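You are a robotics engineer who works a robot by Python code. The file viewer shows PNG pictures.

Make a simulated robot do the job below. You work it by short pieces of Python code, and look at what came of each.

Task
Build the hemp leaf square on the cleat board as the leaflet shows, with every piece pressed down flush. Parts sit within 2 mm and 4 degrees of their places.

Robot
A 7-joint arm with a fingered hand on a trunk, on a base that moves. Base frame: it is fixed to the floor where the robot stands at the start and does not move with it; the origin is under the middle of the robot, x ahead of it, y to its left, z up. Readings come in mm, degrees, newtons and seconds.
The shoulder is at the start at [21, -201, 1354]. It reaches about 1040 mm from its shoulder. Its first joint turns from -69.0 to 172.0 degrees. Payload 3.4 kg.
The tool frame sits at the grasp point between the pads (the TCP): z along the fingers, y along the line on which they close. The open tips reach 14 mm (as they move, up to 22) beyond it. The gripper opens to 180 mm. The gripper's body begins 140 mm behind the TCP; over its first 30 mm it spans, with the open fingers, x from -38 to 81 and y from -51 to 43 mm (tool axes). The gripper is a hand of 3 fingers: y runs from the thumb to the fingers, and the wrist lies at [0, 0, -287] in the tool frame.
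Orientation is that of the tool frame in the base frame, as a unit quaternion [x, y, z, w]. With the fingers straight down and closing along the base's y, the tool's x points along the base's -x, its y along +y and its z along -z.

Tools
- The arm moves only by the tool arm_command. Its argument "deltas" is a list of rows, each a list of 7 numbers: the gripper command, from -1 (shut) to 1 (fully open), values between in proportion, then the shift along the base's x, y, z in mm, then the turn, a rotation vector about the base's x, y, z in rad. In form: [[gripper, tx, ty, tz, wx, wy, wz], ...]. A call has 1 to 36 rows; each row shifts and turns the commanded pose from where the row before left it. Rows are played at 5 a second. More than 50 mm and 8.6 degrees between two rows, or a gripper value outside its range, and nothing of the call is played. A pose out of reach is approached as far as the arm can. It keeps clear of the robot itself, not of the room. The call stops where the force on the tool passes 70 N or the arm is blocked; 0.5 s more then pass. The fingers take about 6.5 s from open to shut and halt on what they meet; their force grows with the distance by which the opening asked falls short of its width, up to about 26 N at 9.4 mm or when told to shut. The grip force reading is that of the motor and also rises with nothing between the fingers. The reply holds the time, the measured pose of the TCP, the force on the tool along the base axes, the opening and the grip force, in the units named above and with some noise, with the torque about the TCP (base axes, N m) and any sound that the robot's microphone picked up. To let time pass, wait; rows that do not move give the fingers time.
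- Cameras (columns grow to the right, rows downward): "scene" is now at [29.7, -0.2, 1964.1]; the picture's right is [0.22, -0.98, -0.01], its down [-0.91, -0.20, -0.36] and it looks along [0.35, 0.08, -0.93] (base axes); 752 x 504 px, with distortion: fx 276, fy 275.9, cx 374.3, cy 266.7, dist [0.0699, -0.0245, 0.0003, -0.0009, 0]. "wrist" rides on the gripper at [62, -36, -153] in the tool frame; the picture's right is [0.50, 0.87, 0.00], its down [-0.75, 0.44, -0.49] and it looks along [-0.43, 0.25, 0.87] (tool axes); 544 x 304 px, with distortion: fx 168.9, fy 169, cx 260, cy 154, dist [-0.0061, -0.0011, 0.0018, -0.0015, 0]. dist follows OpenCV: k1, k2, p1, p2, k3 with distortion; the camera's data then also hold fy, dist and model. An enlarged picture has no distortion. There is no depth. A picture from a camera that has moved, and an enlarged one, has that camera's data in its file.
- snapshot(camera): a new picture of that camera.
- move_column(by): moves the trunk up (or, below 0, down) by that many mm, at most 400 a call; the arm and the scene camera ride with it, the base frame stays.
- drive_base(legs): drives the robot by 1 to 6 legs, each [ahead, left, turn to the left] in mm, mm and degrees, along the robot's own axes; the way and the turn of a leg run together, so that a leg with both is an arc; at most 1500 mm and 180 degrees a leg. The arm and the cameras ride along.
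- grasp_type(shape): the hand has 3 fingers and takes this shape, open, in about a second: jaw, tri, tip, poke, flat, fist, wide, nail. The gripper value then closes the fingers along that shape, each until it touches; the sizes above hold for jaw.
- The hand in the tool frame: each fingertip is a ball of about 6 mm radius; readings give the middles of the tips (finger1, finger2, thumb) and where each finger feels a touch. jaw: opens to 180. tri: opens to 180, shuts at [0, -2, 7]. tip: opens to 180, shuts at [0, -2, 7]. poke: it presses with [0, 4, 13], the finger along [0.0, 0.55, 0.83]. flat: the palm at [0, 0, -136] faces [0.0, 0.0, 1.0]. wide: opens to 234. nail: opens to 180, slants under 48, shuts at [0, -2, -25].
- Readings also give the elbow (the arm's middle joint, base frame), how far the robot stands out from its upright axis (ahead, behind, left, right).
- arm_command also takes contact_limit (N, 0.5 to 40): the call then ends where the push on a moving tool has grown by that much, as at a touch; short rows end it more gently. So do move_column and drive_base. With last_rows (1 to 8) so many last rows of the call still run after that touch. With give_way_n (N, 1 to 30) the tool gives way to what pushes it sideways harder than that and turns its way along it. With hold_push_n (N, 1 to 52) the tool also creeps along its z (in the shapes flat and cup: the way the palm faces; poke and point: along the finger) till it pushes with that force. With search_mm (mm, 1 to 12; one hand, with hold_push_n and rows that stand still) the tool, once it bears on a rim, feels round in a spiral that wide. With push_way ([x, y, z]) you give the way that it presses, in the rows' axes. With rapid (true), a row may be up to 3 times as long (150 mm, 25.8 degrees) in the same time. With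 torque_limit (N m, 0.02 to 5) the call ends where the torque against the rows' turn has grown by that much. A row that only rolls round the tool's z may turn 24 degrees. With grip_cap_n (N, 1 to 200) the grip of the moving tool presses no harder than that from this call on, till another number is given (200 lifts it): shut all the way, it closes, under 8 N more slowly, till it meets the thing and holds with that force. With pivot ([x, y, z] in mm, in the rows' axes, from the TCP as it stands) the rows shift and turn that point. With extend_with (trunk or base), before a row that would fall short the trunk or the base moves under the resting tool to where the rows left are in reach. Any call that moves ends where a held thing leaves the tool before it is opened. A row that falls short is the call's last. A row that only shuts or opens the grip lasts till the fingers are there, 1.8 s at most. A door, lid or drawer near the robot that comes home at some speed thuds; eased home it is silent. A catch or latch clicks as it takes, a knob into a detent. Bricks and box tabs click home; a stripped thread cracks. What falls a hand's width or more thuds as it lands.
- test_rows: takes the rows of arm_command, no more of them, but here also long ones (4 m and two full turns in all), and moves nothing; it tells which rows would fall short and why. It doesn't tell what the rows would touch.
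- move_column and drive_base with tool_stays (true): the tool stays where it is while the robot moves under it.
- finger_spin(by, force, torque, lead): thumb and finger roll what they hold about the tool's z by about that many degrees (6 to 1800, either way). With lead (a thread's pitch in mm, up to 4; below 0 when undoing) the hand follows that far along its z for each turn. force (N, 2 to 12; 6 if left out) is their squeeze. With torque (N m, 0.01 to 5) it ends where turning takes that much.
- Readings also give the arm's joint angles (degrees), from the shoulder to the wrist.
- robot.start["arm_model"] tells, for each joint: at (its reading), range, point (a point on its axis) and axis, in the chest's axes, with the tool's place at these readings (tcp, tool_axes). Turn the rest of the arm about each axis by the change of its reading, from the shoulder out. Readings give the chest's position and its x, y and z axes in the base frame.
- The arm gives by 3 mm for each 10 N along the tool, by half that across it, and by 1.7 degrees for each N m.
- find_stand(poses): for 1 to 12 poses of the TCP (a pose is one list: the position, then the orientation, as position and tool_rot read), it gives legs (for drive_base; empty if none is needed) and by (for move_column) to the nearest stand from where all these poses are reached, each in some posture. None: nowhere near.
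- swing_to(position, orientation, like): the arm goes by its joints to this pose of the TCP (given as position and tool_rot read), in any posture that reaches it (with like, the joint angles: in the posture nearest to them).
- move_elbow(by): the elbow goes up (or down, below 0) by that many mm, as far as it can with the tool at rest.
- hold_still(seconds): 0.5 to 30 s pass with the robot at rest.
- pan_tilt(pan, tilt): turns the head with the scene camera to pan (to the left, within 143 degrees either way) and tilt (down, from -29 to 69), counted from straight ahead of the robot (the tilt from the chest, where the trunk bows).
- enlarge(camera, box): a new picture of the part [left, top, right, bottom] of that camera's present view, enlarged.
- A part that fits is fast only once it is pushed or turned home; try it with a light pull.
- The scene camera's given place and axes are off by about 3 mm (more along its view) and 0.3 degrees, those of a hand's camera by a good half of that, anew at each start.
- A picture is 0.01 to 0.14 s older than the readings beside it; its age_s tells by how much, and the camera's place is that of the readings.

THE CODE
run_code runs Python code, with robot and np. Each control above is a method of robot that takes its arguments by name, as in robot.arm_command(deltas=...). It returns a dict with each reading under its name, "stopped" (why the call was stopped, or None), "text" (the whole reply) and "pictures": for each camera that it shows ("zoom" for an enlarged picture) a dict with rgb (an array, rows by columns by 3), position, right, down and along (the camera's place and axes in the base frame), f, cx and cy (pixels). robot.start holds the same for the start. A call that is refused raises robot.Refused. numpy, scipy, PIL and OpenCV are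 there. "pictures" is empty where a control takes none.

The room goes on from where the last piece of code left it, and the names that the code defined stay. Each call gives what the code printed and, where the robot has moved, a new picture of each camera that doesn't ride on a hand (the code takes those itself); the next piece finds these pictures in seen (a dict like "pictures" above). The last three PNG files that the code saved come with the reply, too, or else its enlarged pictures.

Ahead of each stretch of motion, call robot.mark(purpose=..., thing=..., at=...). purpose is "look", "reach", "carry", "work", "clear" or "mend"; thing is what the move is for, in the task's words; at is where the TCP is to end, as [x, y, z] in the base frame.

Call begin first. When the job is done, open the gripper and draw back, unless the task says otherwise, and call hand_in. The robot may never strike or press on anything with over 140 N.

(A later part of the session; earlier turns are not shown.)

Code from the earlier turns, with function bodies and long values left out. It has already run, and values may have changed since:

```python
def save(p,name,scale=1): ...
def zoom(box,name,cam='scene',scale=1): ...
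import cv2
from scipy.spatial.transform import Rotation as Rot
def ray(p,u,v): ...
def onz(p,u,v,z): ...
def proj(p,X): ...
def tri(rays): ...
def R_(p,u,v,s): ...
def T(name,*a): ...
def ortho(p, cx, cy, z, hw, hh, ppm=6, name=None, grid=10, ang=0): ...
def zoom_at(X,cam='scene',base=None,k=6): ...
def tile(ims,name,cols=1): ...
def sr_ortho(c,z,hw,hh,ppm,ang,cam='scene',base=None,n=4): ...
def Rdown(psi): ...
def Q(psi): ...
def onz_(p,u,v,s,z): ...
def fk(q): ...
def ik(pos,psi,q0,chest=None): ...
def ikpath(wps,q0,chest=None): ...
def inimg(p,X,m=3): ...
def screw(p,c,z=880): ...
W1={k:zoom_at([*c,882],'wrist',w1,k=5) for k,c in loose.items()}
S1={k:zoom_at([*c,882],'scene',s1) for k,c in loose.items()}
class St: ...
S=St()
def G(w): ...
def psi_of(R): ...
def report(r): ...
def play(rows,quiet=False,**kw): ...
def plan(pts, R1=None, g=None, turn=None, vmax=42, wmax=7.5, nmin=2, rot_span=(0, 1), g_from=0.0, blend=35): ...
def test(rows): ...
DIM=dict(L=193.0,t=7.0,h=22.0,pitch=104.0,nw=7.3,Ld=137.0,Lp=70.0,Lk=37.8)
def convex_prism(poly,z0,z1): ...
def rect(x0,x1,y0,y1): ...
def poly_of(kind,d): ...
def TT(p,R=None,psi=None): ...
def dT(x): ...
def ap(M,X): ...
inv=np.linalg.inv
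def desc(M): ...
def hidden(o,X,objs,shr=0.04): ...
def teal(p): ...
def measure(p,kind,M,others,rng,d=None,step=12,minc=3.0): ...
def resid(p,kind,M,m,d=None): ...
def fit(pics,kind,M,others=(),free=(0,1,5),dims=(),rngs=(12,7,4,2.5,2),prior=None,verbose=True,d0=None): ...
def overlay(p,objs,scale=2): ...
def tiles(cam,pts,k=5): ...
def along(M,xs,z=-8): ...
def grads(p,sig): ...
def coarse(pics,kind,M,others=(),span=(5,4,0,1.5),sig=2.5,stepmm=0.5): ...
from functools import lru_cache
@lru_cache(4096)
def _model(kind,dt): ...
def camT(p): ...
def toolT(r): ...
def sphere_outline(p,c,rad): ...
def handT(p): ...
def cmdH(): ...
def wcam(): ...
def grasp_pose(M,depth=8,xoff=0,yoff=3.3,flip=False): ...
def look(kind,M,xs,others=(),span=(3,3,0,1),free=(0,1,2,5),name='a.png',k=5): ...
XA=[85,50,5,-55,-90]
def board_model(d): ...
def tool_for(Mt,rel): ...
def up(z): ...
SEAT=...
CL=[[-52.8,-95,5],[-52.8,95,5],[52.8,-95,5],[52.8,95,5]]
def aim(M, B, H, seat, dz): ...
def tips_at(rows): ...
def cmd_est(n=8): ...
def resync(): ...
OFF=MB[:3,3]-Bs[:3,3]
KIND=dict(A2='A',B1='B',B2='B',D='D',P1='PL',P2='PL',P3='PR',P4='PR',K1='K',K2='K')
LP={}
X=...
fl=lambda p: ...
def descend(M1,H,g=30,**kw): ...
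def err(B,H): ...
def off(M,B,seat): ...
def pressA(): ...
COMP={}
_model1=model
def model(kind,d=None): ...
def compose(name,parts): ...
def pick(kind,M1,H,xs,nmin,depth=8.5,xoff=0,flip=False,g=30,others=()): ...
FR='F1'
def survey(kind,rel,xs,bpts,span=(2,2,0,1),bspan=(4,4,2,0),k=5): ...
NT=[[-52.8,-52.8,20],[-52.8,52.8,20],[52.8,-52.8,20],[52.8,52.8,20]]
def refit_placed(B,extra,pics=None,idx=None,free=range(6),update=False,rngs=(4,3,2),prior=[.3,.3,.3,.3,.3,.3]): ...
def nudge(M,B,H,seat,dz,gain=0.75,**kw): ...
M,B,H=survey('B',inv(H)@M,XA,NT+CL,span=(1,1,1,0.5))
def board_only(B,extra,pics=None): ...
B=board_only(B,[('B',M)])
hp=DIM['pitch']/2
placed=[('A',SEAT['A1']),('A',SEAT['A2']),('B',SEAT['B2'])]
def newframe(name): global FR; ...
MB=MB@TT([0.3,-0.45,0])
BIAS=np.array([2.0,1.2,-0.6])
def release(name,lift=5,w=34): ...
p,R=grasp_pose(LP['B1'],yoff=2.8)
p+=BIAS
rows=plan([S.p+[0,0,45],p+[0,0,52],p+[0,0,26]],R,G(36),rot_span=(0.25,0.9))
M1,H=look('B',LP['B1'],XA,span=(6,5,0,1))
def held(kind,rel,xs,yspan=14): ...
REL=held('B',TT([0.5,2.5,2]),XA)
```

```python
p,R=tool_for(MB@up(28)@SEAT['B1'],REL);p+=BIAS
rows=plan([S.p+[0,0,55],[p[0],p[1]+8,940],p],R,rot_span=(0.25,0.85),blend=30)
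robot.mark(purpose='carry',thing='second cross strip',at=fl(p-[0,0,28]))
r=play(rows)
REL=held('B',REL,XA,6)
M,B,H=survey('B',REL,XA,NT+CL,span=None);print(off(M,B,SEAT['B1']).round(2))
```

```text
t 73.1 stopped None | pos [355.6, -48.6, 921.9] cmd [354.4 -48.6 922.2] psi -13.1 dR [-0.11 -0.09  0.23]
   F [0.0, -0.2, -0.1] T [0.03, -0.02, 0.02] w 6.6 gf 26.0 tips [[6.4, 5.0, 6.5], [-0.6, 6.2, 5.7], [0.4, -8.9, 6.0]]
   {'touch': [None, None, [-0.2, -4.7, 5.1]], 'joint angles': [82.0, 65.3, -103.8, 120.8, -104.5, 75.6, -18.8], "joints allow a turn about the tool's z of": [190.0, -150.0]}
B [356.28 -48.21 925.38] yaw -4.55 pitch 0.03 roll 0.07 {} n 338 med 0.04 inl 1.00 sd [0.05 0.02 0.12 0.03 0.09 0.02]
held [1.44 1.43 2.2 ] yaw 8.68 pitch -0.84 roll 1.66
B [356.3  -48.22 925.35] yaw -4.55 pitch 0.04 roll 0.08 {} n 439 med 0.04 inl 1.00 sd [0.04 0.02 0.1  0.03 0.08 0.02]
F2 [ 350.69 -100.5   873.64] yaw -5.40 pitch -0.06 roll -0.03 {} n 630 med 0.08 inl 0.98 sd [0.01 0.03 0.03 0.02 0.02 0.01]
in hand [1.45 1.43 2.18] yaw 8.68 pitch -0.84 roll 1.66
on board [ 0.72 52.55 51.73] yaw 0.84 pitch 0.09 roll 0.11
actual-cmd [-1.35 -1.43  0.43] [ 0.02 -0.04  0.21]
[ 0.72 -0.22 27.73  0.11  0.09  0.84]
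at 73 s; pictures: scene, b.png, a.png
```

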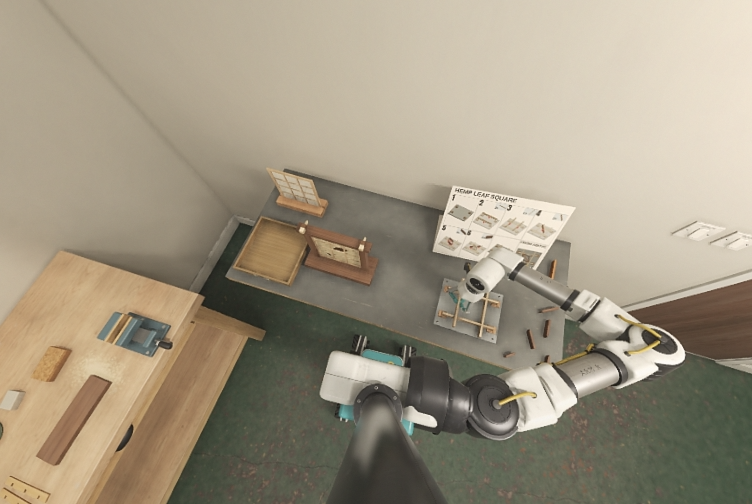

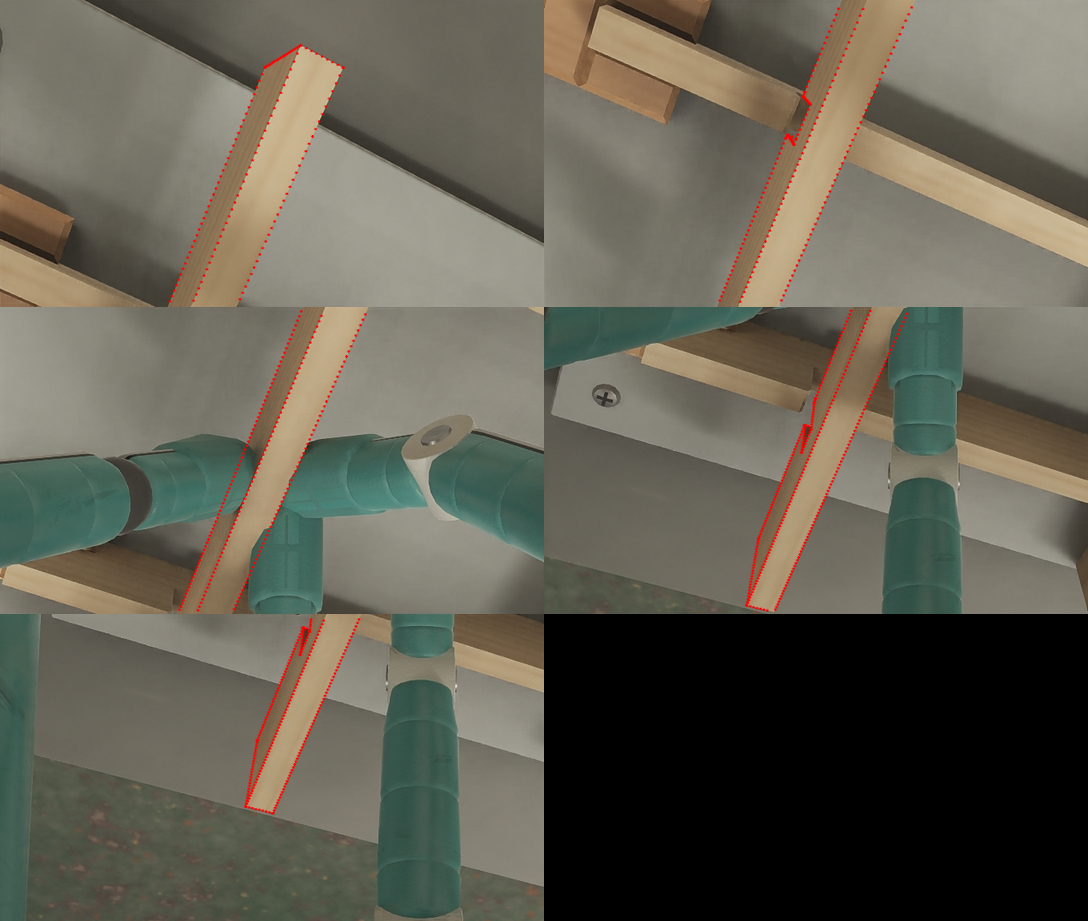

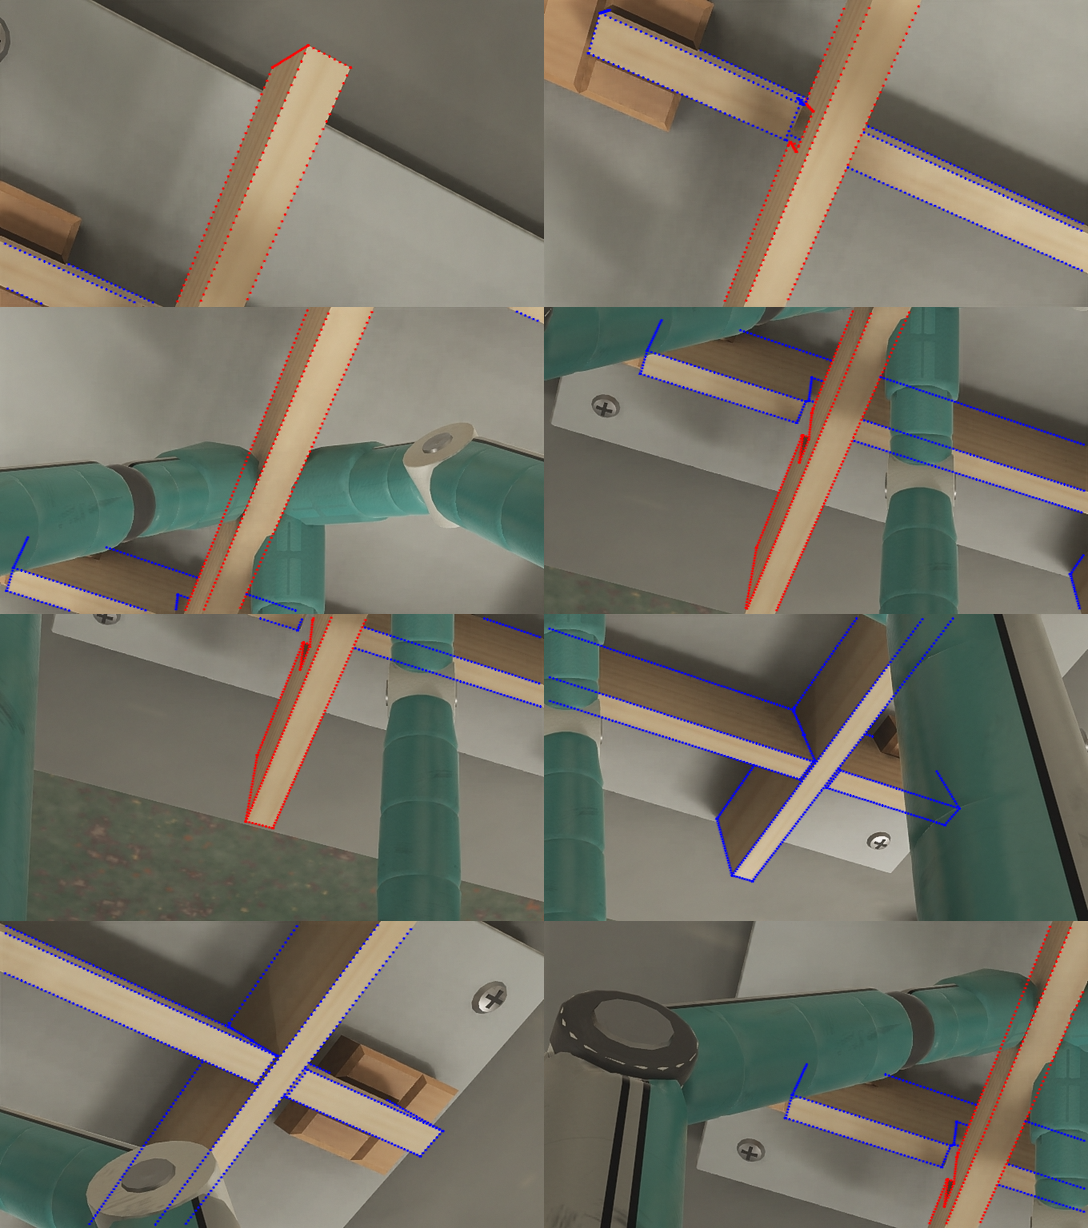

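```python
REL=inv(H)@M
r=play([nudge(M,B,H,SEAT['B1'],24.5,0.9),[-1,0,0,-4,0,0,0],[-1,0,0,-4.5,0,0,0],[-1,0,0,-3,0,0,0]],contact_limit=4,quiet=True)
if r['stopped']: print(r['stopped']);resync()
M,B,H=survey('B',REL,XA,NT+CL);o=off(M,B,SEAT['B1']);print(o.round(2))
def pressB():
    robot.mark(purpose='work',thing='press second cross strip flush',at=fl(S.p-[0,0,12.3]))
    r=play([nudge(M,B,H,SEAT['B1'],12,0.75)]+[[-1,0,0,-3,0,0,0]]*5+[[-1,0,0,-2.2,0,0,0]]*3,contact_limit=18)
    if r['stopped']: resync()
if abs(o[:2]).max()<1.0:
    pressB()
    M,B,H=survey('B',REL,XA,NT+CL,span=(2,2,3,1));o=off(M,B,SEAT['B1']);print(o.round(2))
```

```text
B [355.9  -48.41 909.12] yaw -5.35 pitch 0.02 roll 0.08 {} n 436 med 0.04 inl 1.00 sd [0.06 0.03 0.13 0.03 0.1  0.02]
F2 [ 351.61 -101.28  871.65] yaw -5.06 pitch -0.31 roll -0.26 {} n 663 med 0.15 inl 0.98 sd [0.01 0.02 0.02 0.02 0.01 0.01]
in hand [1.44 1.43 2.24] yaw 8.81 pitch -0.86 roll 1.67
on board [-0.19 52.88 37.71] yaw -0.29 pitch 0.33 roll 0.34
actual-cmd [-1.61 -1.25  1.08] [ 0.37  0.27 -0.29]
[-0.19  0.1  13.71  0.34  0.33 -0.29]
t 77.0 stopped stopped in row 9: the force on the tool changed by as much as was asked; the commanded pose now lies on the row's line, as far along as the tool got | pos [355.2, -48.2, 891.5] cmd [353.9 -48.4 884.1] psi -13.7 dR [ 0.12 -0.01  0.21]
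   F [-0.5, 0.1, 2.5] T [0.04, -0.02, -0.03] w 7.3 gf 26.0 tips [[6.4, 5.0, 6.5], [-0.2, 7.5, 6.6], [0.9, -7.1, 5.2]]
   {'touch': [None, None, [0.2, -3.8, 4.5]], 'joint angles': [78.6, 63.6, -104.4, 118.7, -107.6, 73.2, -17.5], "joints allow a turn about the tool's z of": [190.0, -150.0], 'stopped in row 9': "the force on the tool changed by as much as was asked; the commanded pose now lies on the row's line, as far along as the tool got"}
resync [353.47 -48.36 891.88]
B [355.83 -47.91 896.18] yaw -4.91 pitch -0.14 roll 0.06 {} n 360 med 0.05 inl 1.00 sd [0.06 0.03 0.12 0.03 0.1  0.02]
F2 [ 350.73 -100.66  871.68] yaw -5.33 pitch 0.24 roll 0.05 {} n 647 med 0.09 inl 0.97 sd [0.01 0.02 0.02 0.02 0.01 0.01]
in hand [1.28 0.42 4.29] yaw 8.83 pitch -0.92 roll 1.84
on board [ 0.07 53.02 24.46] yaw 0.43 pitch -0.38 roll 0.01
actual-cmd [-0.66 -0.26  1.31] [ 0.09 -0.11  0.18]
[ 0.07  0.24  0.46  0.01 -0.38  0.43]
at 77 s; pictures: scene, a.png
```

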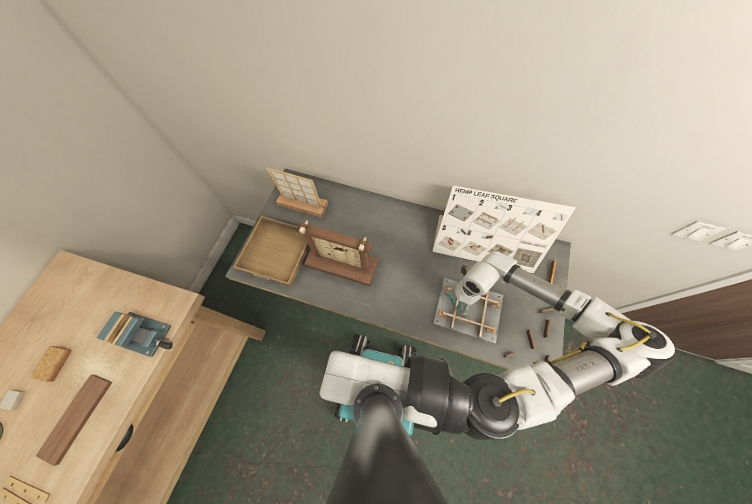

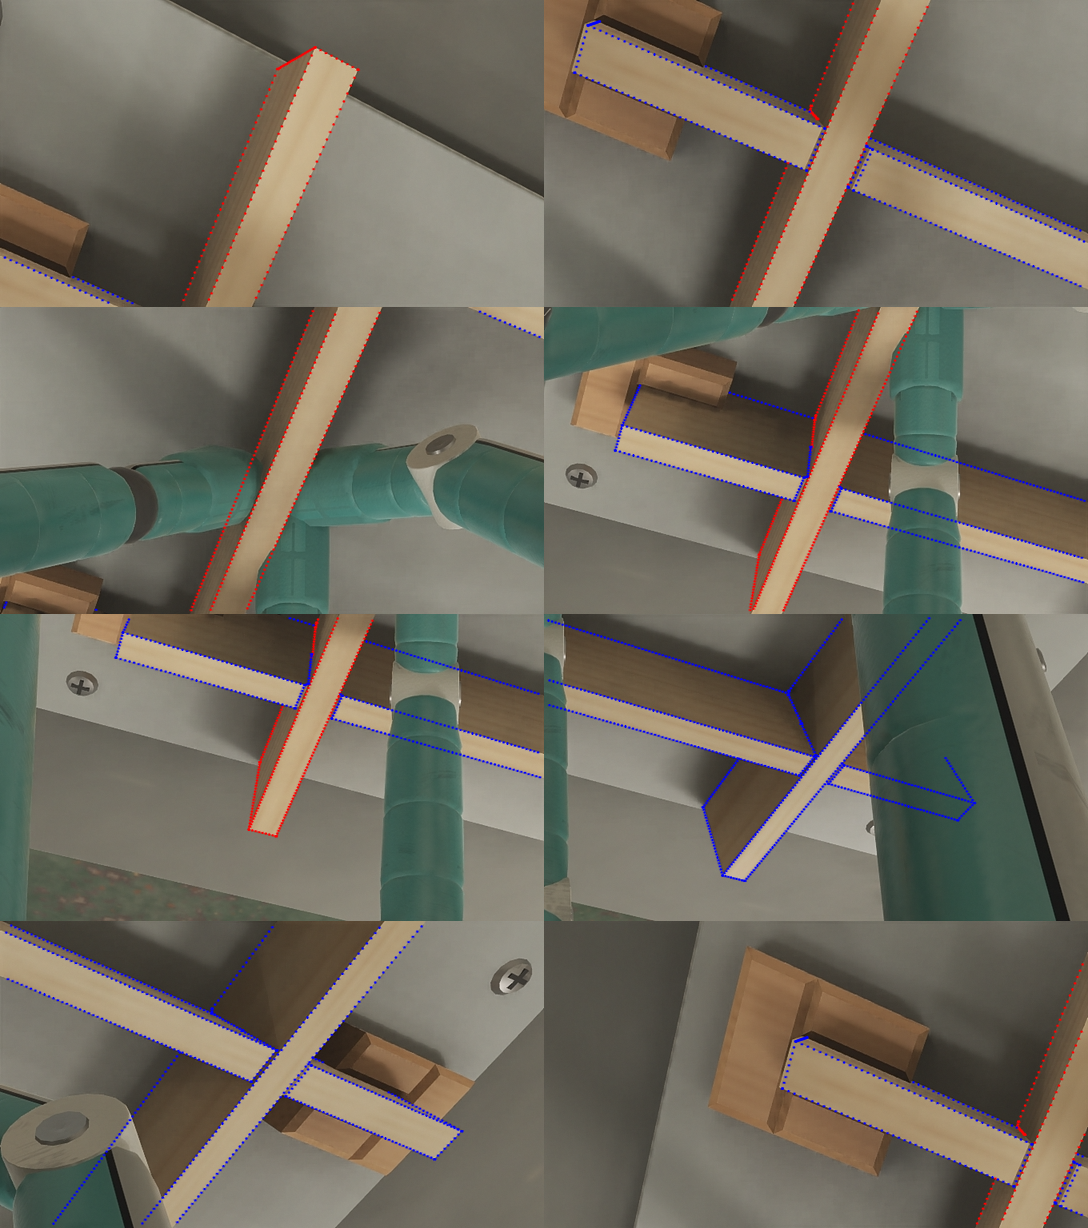

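```python
B=board_only(B,[('B',M)]);print(desc(inv(B)@M));o=refit_placed(B,[('B',M)])
w=wcam();tile([cv2.resize(zoom_at(ap(B,x),'wrist',w,k=12)['rgb'],None,fx=2,fy=2,interpolation=cv2.INTER_CUBIC) for x in ([-52.8,52.8,20],[52.8,52.8,20])],'b.png')
```

```text
board [ 350.72 -100.23  871.85] yaw -5.33 pitch -0.08 roll 0.14 {} n 427 med 0.20 inl 0.95 sd [0.01 0.01 0.02 0.01 0.02 0.01]
[ 0.27 52.63 24.2 ] yaw 0.42 pitch -0.06 roll -0.08
0 A [-52.61  -0.42  24.1 ] yaw -90.05 pitch -0.05 roll -0.36 n 210
1 A [52.99  0.1  24.01] yaw -90.02 pitch -0.02 roll -0.11 n 296
2 B [  0.11 -52.94  24.15] yaw 0.25 pitch 0.05 roll -0.45 n 132
at 77 s; pictures: b.png
```

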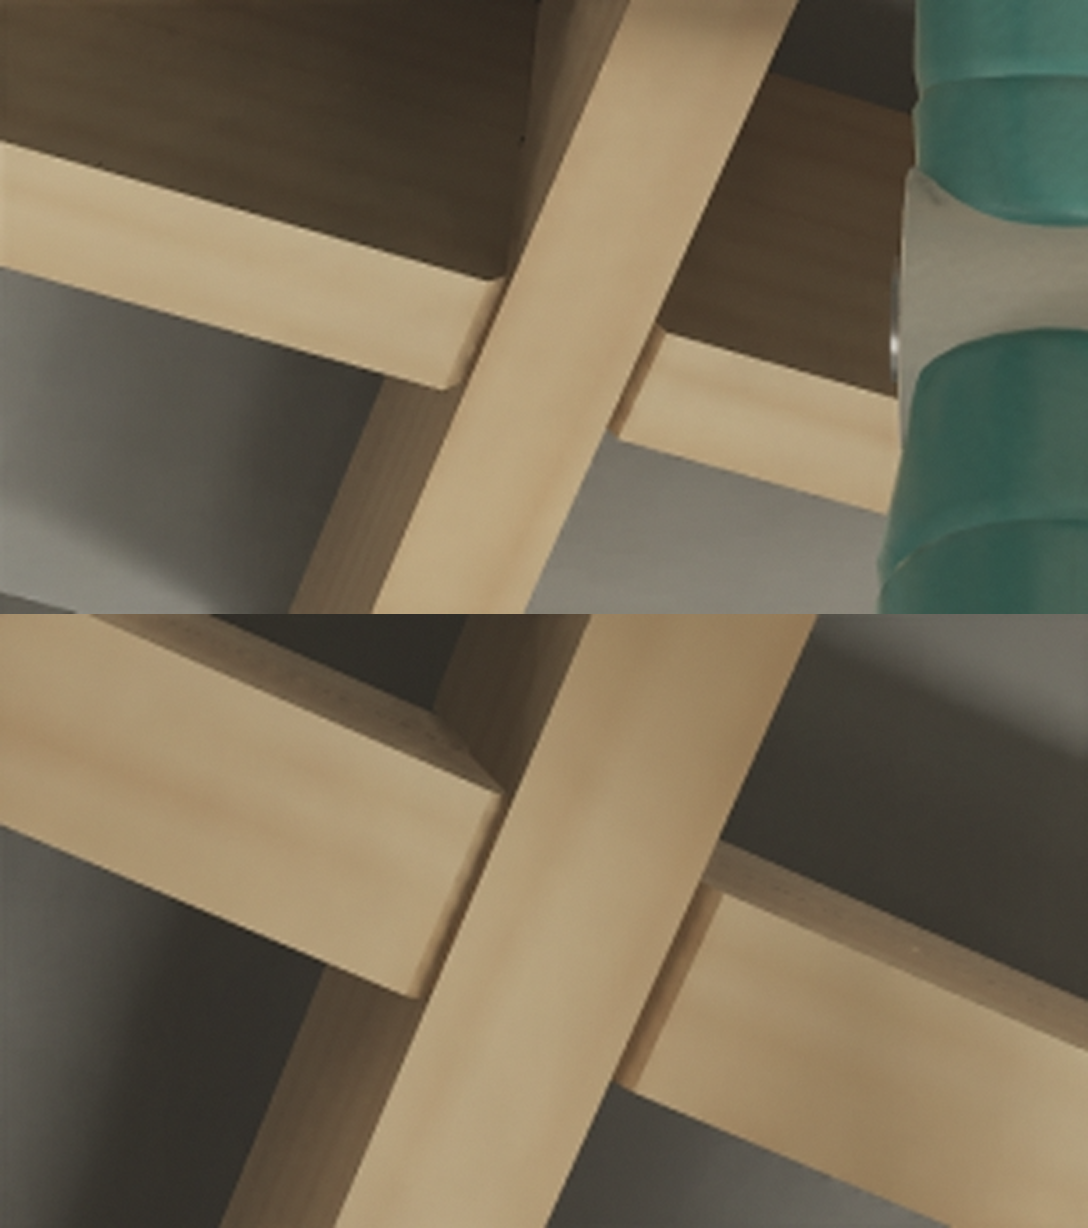

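```python
placed=[('A',o[0]),('A',o[1]),('B',o[2]),('B',inv(B)@M)]
sN=robot.snapshot(camera='scene')['pictures']['scene']
for k in ('D','P1','P2','P3','P4','K1','K2'):
    dn={'D':'Ld','P':'Lp','K':'Lk'}[k[0]];d0=dict(DIM,Ld=138.8,Lp=70.8,Lk=38.2);print(k)
    Mq=LP[k].copy();Mq[2,3]=885.9
    Mq=fit([W1[k]],KIND[k],coarse([W1[k]],KIND[k],Mq,span=(3,3,0,1),sig=1.5),rngs=(4,3,2,2),dims=(dn,'h','t'),d0=d0)
    Ms=LP[k].copy();Ms[:3,3]-=OFF
    fit([S1[k]],KIND[k],Ms,rngs=(3,2,2),dims=(dn,'h','t'),d0=d0)
    LP[k+'w']=TT([Mq[0,3],Mq[1,3],885],psi=psi_of(Mq))
Sx=DIM['pitch']-7.0;leg=Sx-3.5*np.sqrt(2);rr=leg*(2-np.sqrt(2))/2
print('ideal',Sx*np.sqrt(2),rr/np.sin(np.radians(22.5)),rr*np.sqrt(2))
fw=zoom_at(S.p+[0,0,10],'wrist',w,k=2.6);fs=zoom_at(S.p+[0,0,15],'scene',sN,k=14)
save(fw,'a.png',2);save(fs,'b.png',1.5)
```

```text
D
D [ 563.64 -410.    885.9 ] yaw -8.95 pitch 0.00 roll 0.00 {'Ld': np.float64(138.62), 'h': np.float64(22.43), 't': np.float64(6.86)} n 47 med 0.03 inl 0.98 sd [0.17 0.03 0.05 0.34 0.47 0.07]
D [ 563.43 -417.69  885.  ] yaw -9.02 pitch 0.00 roll 0.00 {'Ld': np.float64(138.73), 'h': np.float64(22.13), 't': np.float64(6.93)} n 33 med 0.03 inl 1.00 sd [ 0.29  0.05  0.09  0.58 20.    0.11]
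P1
PL [ 412.48 -398.28  885.9 ] yaw 114.97 pitch 0.00 roll 0.00 {'Lp': np.float64(71.09), 'h': np.float64(22.21), 't': np.float64(6.87)} n 36 med 0.02 inl 1.00 sd [0.14 0.04 0.13 0.29 0.61 0.08]
PL [ 411.82 -405.58  885.  ] yaw 114.91 pitch 0.00 roll 0.00 {'Lp': np.float64(71.08), 'h': np.float64(22.6), 't': np.float64(6.85)} n 25 med 0.02 inl 0.96 sd [0.37 0.08 0.26 0.76 1.22 0.16]
P2
PL [ 338.79 -391.75  885.9 ] yaw 171.20 pitch 0.00 roll 0.00 {'Lp': np.float64(71.14), 'h': np.float64(23.21), 't': np.float64(6.09)} n 36 med 0.05 inl 0.94 sd [0.12 0.03 0.11 0.25 0.91 0.07]
PL [ 338.3  -399.12  885.  ] yaw 170.53 pitch 0.00 roll 0.00 {'Lp': np.float64(70.92), 'h': np.float64(23.48), 't': np.float64(6.67)} n 17 med 0.06 inl 1.00 sd [20.    0.18  0.52 20.   20.    0.23]
P3
PR [ 284.54 -334.44  885.9 ] yaw 15.40 pitch 0.00 roll 0.00 {'Lp': np.float64(69.77), 'h': np.float64(22.51), 't': np.float64(6.2)} n 37 med 0.07 inl 1.00 sd [ 0.2   0.03  0.1   0.4  20.    0.07]
PR [ 284.48 -341.53  885.  ] yaw 15.37 pitch 0.00 roll 0.00 {'Lp': np.float64(70.96), 'h': np.float64(22.73), 't': np.float64(6.73)} n 23 med 0.03 inl 1.00 sd [0.14 0.09 0.21 0.31 0.54 0.19]
P4
PR [ 206.05 -387.89  885.9 ] yaw -9.78 pitch 0.00 roll 0.00 {'Lp': np.float64(71.41), 'h': np.float64(22.86), 't': np.float64(5.96)} n 32 med 0.01 inl 0.97 sd [ 8.94  0.03  0.13 17.89  0.77  0.05]
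PR [ 205.3  -395.12  885.  ] yaw -10.06 pitch 0.00 roll 0.00 {'Lp': np.float64(70.94), 'h': np.float64(22.69), 't': np.float64(6.64)} n 28 med 0.10 inl 1.00 sd [0.25 0.08 0.24 0.5  0.75 0.17]
K1
K [ 209.35 -260.03  885.9 ] yaw -58.58 pitch 0.00 roll 0.00 {'Lk': np.float64(37.95), 'h': np.float64(29.78), 't': np.float64(7.04)} n 27 med 0.15 inl 0.89 sd [0.16 0.06 0.32 0.31 2.81 0.11]
K [ 208.83 -267.35  885.  ] yaw -58.47 pitch 0.00 roll 0.00 {'Lk': np.float64(38.84), 'h': np.float64(22.37), 't': np.float64(6.42)} n 17 med 0.02 inl 1.00 sd [ 0.92  0.1   0.63  1.82 20.    0.21]
K2
K [ 512.02 -336.6   885.9 ] yaw -96.08 pitch 0.00 roll 0.00 {'Lk': np.float64(38.36), 'h': np.float64(22.26), 't': np.float64(6.95)} n 30 med 0.03 inl 1.00 sd [0.11 0.08 0.37 0.23 0.22 0.17]
K [ 511.38 -343.76  885.  ] yaw -96.27 pitch 0.00 roll 0.00 {'Lk': np.float64(38.67), 'h': np.float64(22.23), 't': np.float64(6.97)} n 16 med 0.02 inl 1.00 sd [0.46 0.15 1.02 0.65 0.64 0.31]
ideal 139.37074657186852 71.6385318181358 38.77049404017435
at 77 s; pictures: a.png, b.png
```

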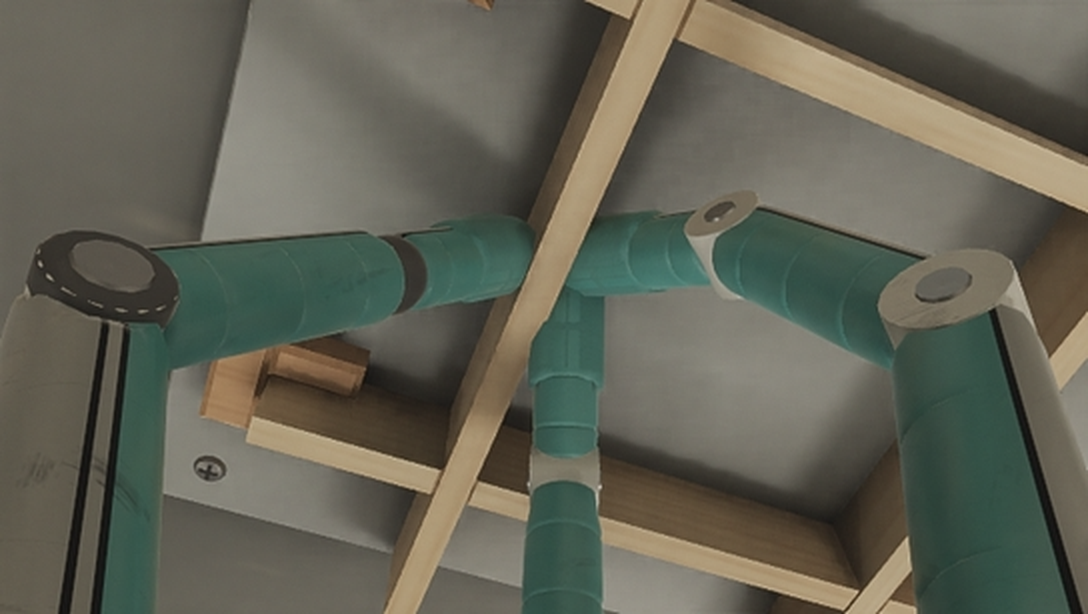

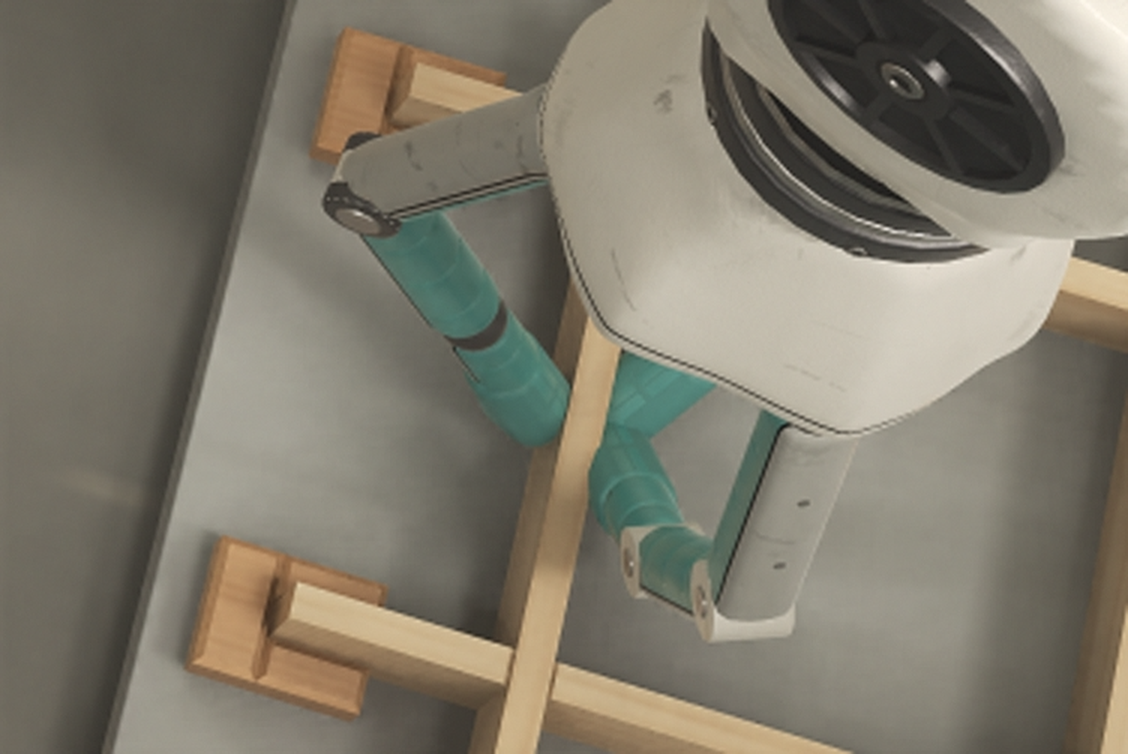

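```python
Hh=handT(fw);Hi=inv(Hh)
def onplane(u,v,az):
    o,d=ray(fw,(u+.5)/2-.5,(v+.5)/2-.5);o=ap(Hi,o);d=Hi[:3,:3]@d;e=np.array([np.cos(np.radians(az)),np.sin(np.radians(az)),0]);n=np.cross(e,[0,0,1])
    X=o-d*(o@n)/(d@n);return np.round([X@e,X[2]],1)
for uv in [(495,255),(440,265),(385,273),(180,307)]: print('thumb r,z',onplane(*uv,90))
for uv in [(600,256),(660,250),(720,250),(880,305)]: print('f1 r,z',onplane(*uv,-30))
DIM.update(Ld=138.7,Lp=71.05,Lk=38.35)
release('second cross strip',1)
p,R=grasp_pose(LP['Dw'],yoff=2.8,flip=True);p+=BIAS
rows=plan([S.p+[0,0,48],[470,-385,945],p+[-6,0,55],p+[0,0,26]],R,G(36),turn=-175,rot_span=(0.1,0.72),wmax=8.4,blend=60)
test(rows)
X=S.p+np.cumsum(np.array(rows)[:,1:4],0);ps=psi_of(S.R)+np.degrees(np.cumsum(np.array(rows)[:,6]));print(np.c_[X,ps][::3].round())
```

```text
thumb r,z [10.3 -0.7]
thumb r,z [20.4 15.3]
thumb r,z [28.7 27.8]
thumb r,z [50.  60.7]
f1 r,z [12.6  2.4]
f1 r,z [23.7 12.6]
f1 r,z [33.  23.5]
f1 r,z [47.5 57.8]
Traceback (most recent call last):
  File "code54", line 12, in <module>
    test(rows)
    ~~~~^^^^^^
  File "code16", line 43, in test
    def test(rows): print(len(rows),robot.test_rows(deltas=[[float(x) for x in r] for r in rows])['text'])
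                                    ~~~~~~~~~~~~~~~^^^^^^^^^^^^^^^^^^^^^^^^^^^^^^^^^^^^^^^^^^^^^^
Refused: the rows must be a list of 1 to 36 entries
at 79 s; pictures: scene
```

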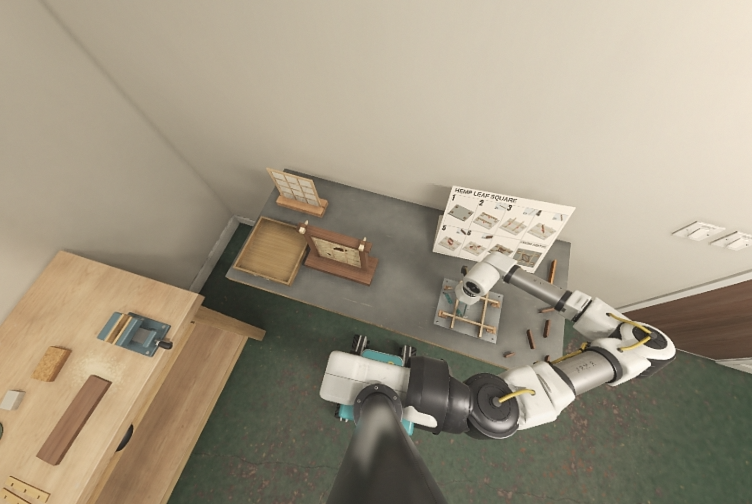

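```python
def plan(pts,R1=None,g=None,turn=None,vmax=42,wmax=8.2,nmin=2,rot_span=(0,1),g_from=0.0,blend=35):
    P=[S.p.copy()]+[np.array(p,float) for p in pts]; C=[P[0]]
    for i in range(1,len(P)-1):
        a,b,c=P[i-1],P[i],P[i+1]; la,lc=np.linalg.norm(b-a),np.linalg.norm(c-b)
        a1=b+(a-b)/la*min(blend,la/2); c1=b+(c-b)/lc*min(blend,lc/2)
        for t in np.linspace(0,1,12): C.append((1-t)**2*a1+2*t*(1-t)*b+t*t*c1)
    C.append(P[-1]); C=np.array(C); s=np.r_[0,np.cumsum(np.linalg.norm(np.diff(C,axis=0),axis=1)+1e-9)]
    if R1 is None: R1=S.R
    dps=(psi_of(R1)-psi_of(S.R)+180)%360-180
    if turn is not None: dps+=360*round((turn-dps)/360)
    rest=Rot.from_matrix(R1@(Rot.from_rotvec([0,0,np.radians(dps)]).as_matrix()@S.R).T).as_rotvec()
    ease=lambda t:0.5-0.5*np.cos(np.pi*t)
    def trap(t,a=0.2): return np.where(t<a,t*t/(2*a),np.where(t>1-a,1-a-(1-t)**2/(2*a),t-a/2))/(1-a)
    for n in range(nmin,73):
        t=np.linspace(0,1,n+1); e=ease(t)
        X=np.stack([np.interp(e*s[-1],s,C[:,k]) for k in range(3)],1)
        er=trap(np.clip((t-rot_span[0])/(rot_span[1]-rot_span[0]),0,1))
        Rs=[Rot.from_rotvec(rest*k)*Rot.from_rotvec([0,0,np.radians(dps)*k]) for k in er]
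        dX=np.diff(X,axis=0); dR=np.array([(Rs[i+1]*Rs[i].inv()).as_rotvec() for i in range(n)])
        if np.linalg.norm(dX,axis=1).max()<=vmax and np.degrees(np.linalg.norm(dR,axis=1).max())<=wmax: break
    return [[(S.g if g is None or t[i+1]<=g_from else g),*dX[i],*dR[i]] for i in range(n)]
rows=plan([S.p+[0,0,48],[470,-385,945],p+[-6,0,55],p+[0,0,26]],R,G(36),turn=-175,rot_span=(0.14,0.92),wmax=8.4,blend=60)
t=robot.test_rows(deltas=[fl(x) for x in rows])['text'];print(len(rows),t);assert t.startswith('every')
robot.mark(purpose='reach',thing='diagonal',at=fl(p))
r=play(rows)
XD=[-60,-25,10,60]
M1,H=look('D',LP['Dw'],XD,span=(6,5,0,1))
w=wcam();tile([cv2.resize(zoom_at(ap(M1,[x,0,-12]),'wrist',w,k=12)['rgb'],None,fx=2,fy=2,interpolation=cv2.INTER_CUBIC) for x in (-66,66)],'b.png')
tile([cv2.resize(zoom_at(ap(LP['K2w'],[0,0,-12]),'wrist',w,k=8)['rgb'],None,fx=2,fy=2,interpolation=cv2.INTER_CUBIC),cv2.resize(zoom_at(ap(LP['P1w'],[0,0,-12]),'wrist',w,k=5)['rgb'],None,fx=2,fy=2,interpolation=cv2.INTER_CUBIC)],'c.png')
```

```text
34 every row is in reach
fingertips at the last pose, as now bent (base frame): [[549.0, -391.0, 903.0], [588.0, -398.0, 903.0], [563.0, -429.0, 903.0]]
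t 87.1 stopped None | pos [567.4, -407.1, 909.2] cmd [ 566.1 -406.   909.9] psi 171.2 dR [0.   0.   0.11]
   F [0.2, 0.2, 0.0] T [-0.02, 0.02, 0.02] w 36.4 gf 0.0 tips [[21.2, 12.0, 7.1], [-21.3, 12.0, 7.3], [0.2, -24.4, 7.0]]
   {'joint angles': [78.4, 61.1, -98.8, 44.2, -80.4, 72.4, 80.9], "joints allow a turn about the tool's z of": [90.0, -250.0]}
D [ 566.49 -411.5   881.14] yaw -8.97 pitch 0.00 roll 0.00 {} n 267 med 0.18 inl 0.96 sd [0.06 0.06 0.34 0.01]
hand [ 565.57 -407.64  909.35] yaw 171.19 pitch 0.04 roll -0.02
rel [ -1.48   3.68 -28.21] yaw 179.84 pitch 0.04 roll -0.02
at 87 s; pictures: scene, a.png, b.png, c.png
```

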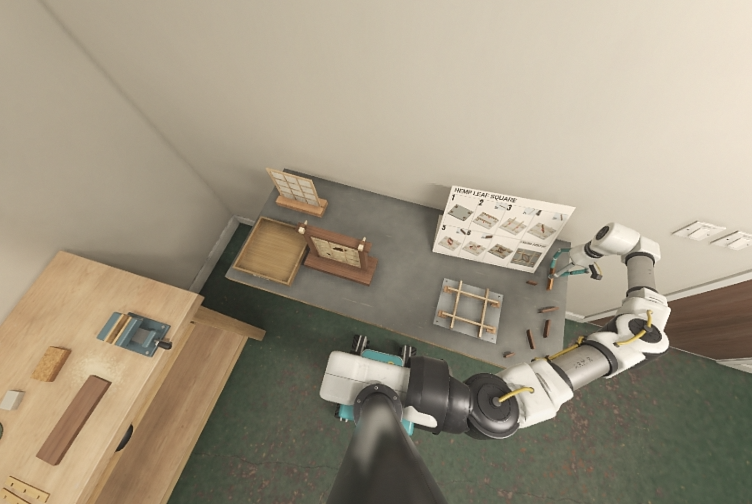

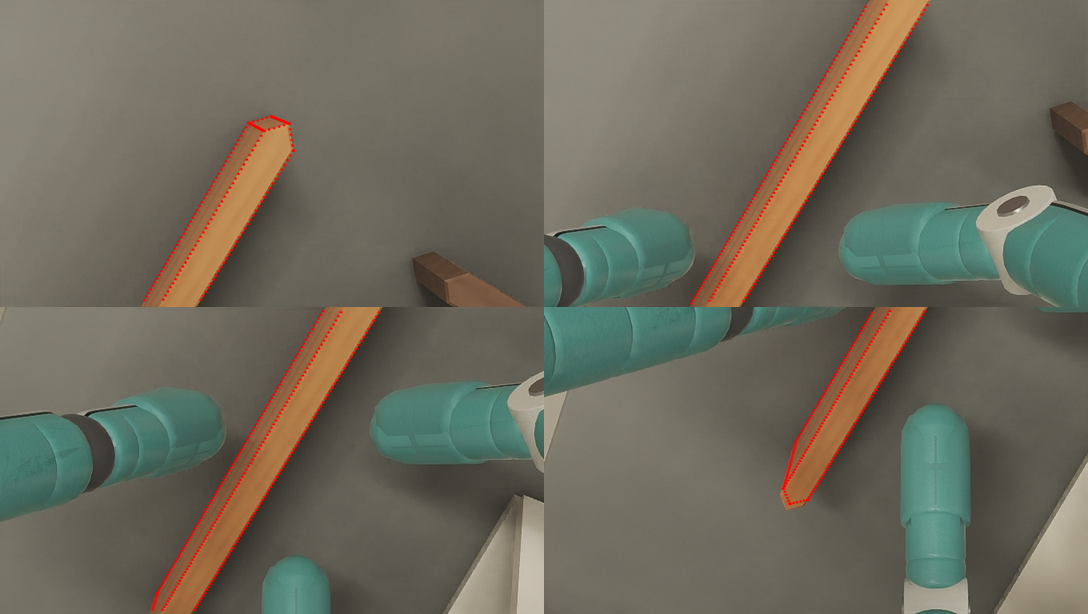

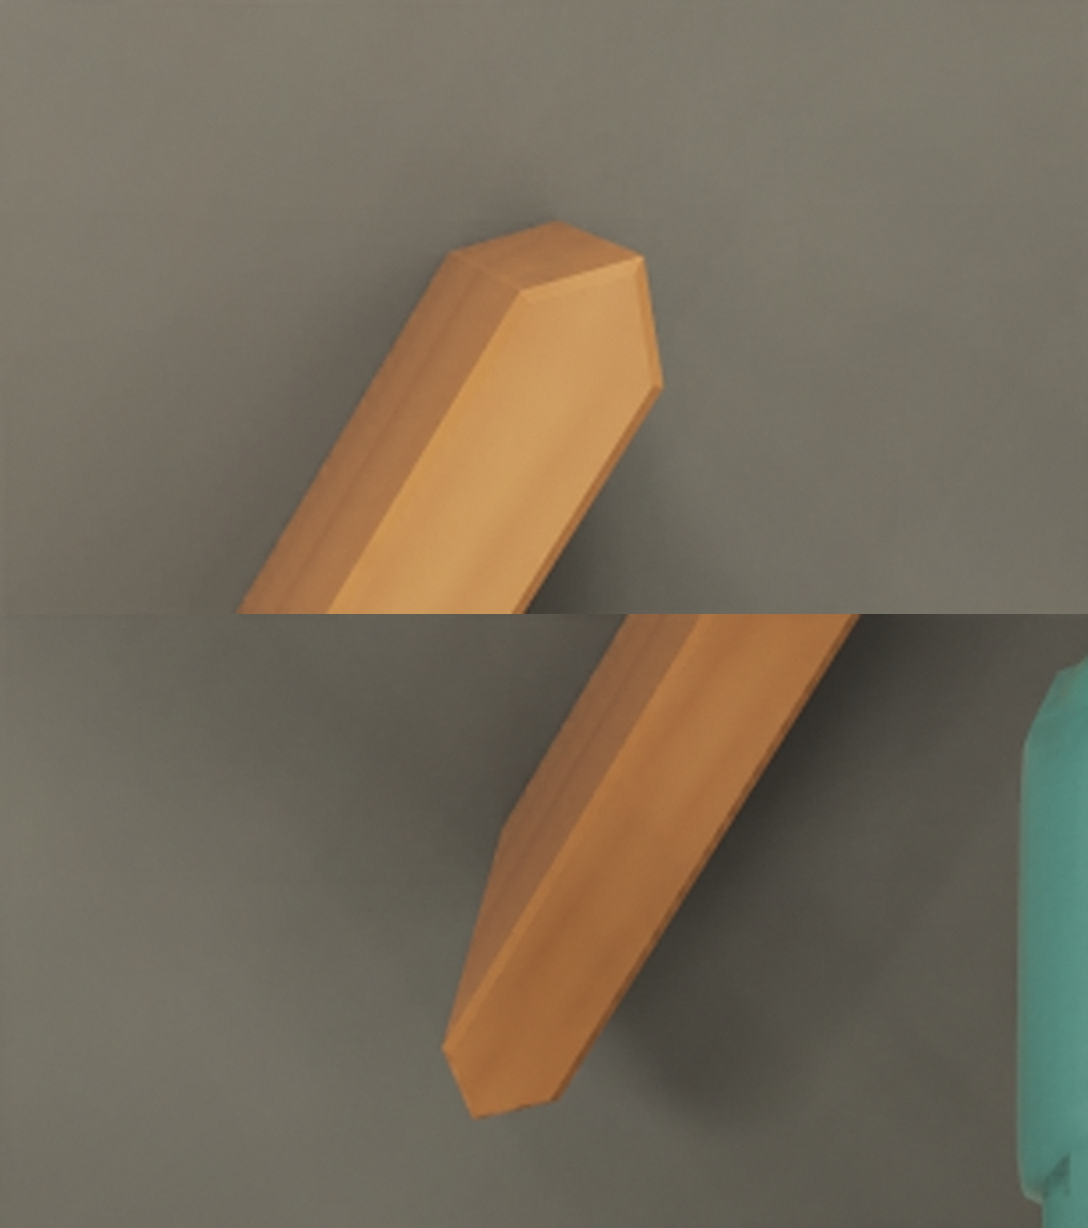

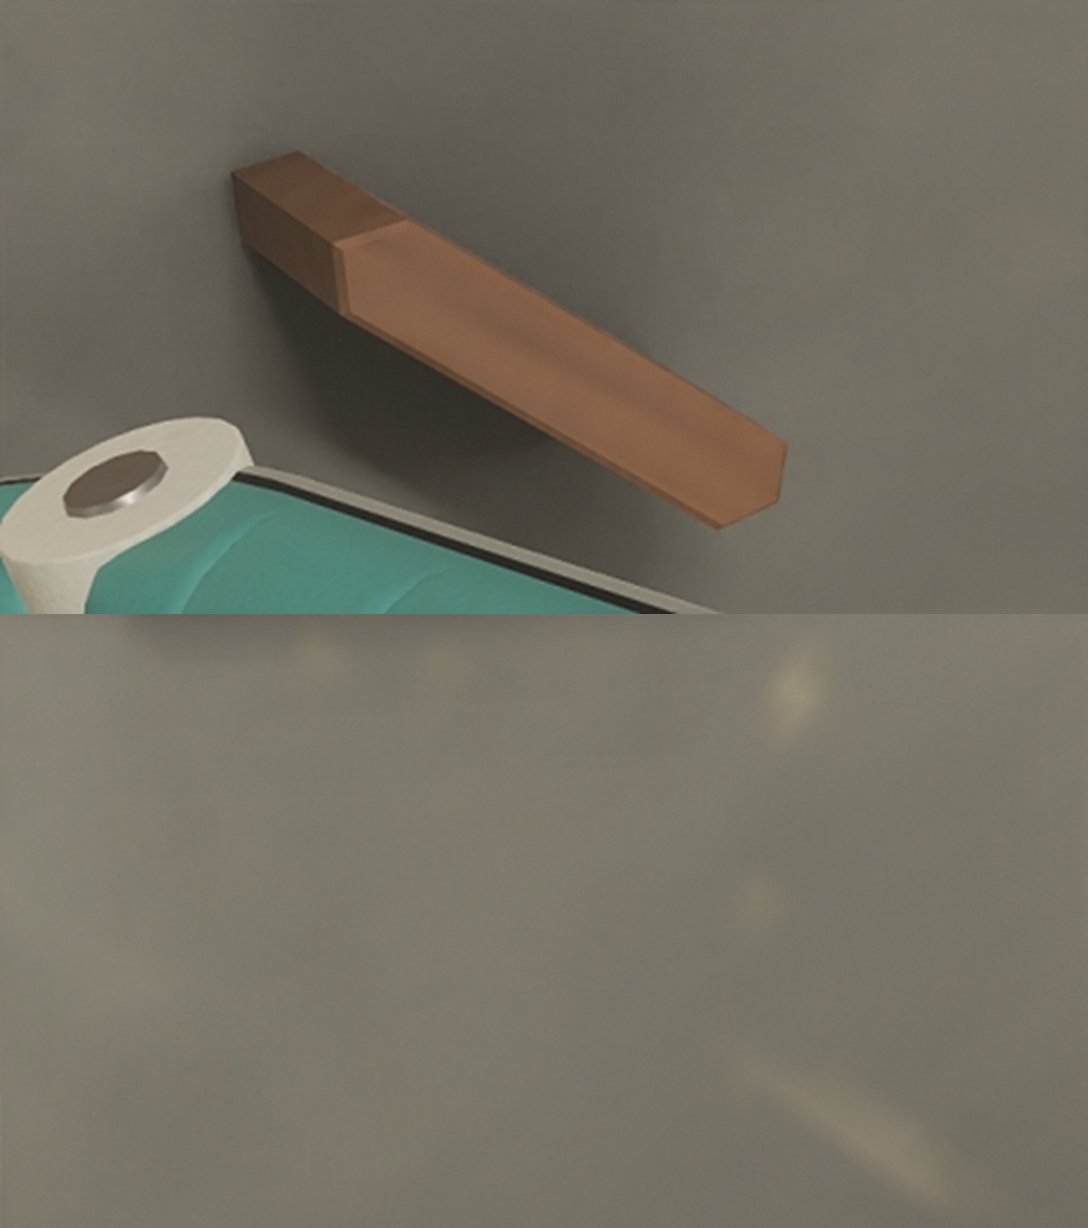

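```python
DIM.update(ci=0.55,ti=6.98)
def inset(pl,c):
    N,D=convex_prism(pl,0,1);N=N[:-2,:2];D=D[:-2]-c
    return [tuple(np.linalg.solve(N[[i-1,i]],D[[i-1,i]])) for i in range(len(pl))]
@lru_cache(4096)
def _infill(kind,dt):
    d=dict(dt);d['t']=d['ti'];h=d['h'];c=d['ci'];pr=poly_of(kind,d);pi=inset(pr,c);E=[]
    for p,q in zip(pr,pr[1:]+pr[:1]):
        for z in (-c,-h+c):E.append([(*p,z),(*q,z)])
        E.append([(*p,-c),(*p,-h+c)])
    for p,q in zip(pi,pi[1:]+pi[:1]):E.append([(*p,0),(*q,0)])
    N,D=convex_prism(pr,-h,0);s2=np.sqrt(2)
    return np.array(E,float),[(np.r_[N,(N[:6]+[0,0,1])/s2,(N[:6]-[0,0,1])/s2],np.r_[D,(D[:6]-c)/s2,(D[:6]+h-c)/s2])]
TOPLOOP=False
def model(kind,d=None):
    if kind in COMP: return COMP[kind]
    if kind in ('D','PL','PR','K'):
        E,C=_infill(kind,tuple(sorted((d or DIM).items())));return (E if TOPLOOP else E[:18]),C
    return _model1(kind,d)
wp=tiles('wrist',along(M1,[-64,-38,-12,15,62],-10),8);print(len(wp),wp[0]['f'])
M0=M1@TT([-1.3,-0.7,3.8])
M1=fit(wp,'D',coarse(wp,'D',M0,span=(3,2,1,0)),free=(0,1,2,5),rngs=(8,6,4,3,2),prior=[0,0,1,0,0,0])
TOPLOOP=True
fit(wp,'D',M1,free=(0,1,2,5),dims=('ci','ti','h'),rngs=(2,2,2))
TOPLOOP=False
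fit(wp,'D',M1,free=(0,1,2,5),dims=('ci','ti'),rngs=(2,2,2))
fit(wp,'D',M1,free=range(6),rngs=(2,2,2))
print('rel',desc(inv(H)@M1))
tile([overlay(p,[('D',M1)],1) for p in wp],'a.png',2)
```

```text
5 1342.0
D [ 566.46 -412.05  884.95] yaw -8.96 pitch 0.00 roll 0.00 {} n 369 med 0.11 inl 1.00 sd [0.03 0.02 0.12 0.01]
D [ 566.49 -412.02  884.75] yaw -8.97 pitch 0.00 roll 0.00 {'ci': np.float64(0.53), 'ti': np.float64(7.02), 'h': np.float64(23.37)} n 519 med 0.12 inl 1.00 sd [0.03 0.03 0.19 0.01 0.01 0.01 0.07]
D [ 566.48 -412.01  884.79] yaw -8.97 pitch 0.00 roll 0.00 {'ci': np.float64(0.59), 'ti': np.float64(7.02)} n 365 med 0.12 inl 1.00 sd [0.04 0.02 0.14 0.01 0.03 0.01]
D [ 566.58 -412.13  885.29] yaw -8.89 pitch 0.44 roll 0.04 {} n 365 med 0.11 inl 0.99 sd [0.04 0.03 0.17 0.03 0.15 0.03]
rel [ -1.54   4.23 -24.4 ] yaw 179.85 pitch 0.04 roll -0.02
at 87 s; pictures: a.png
```

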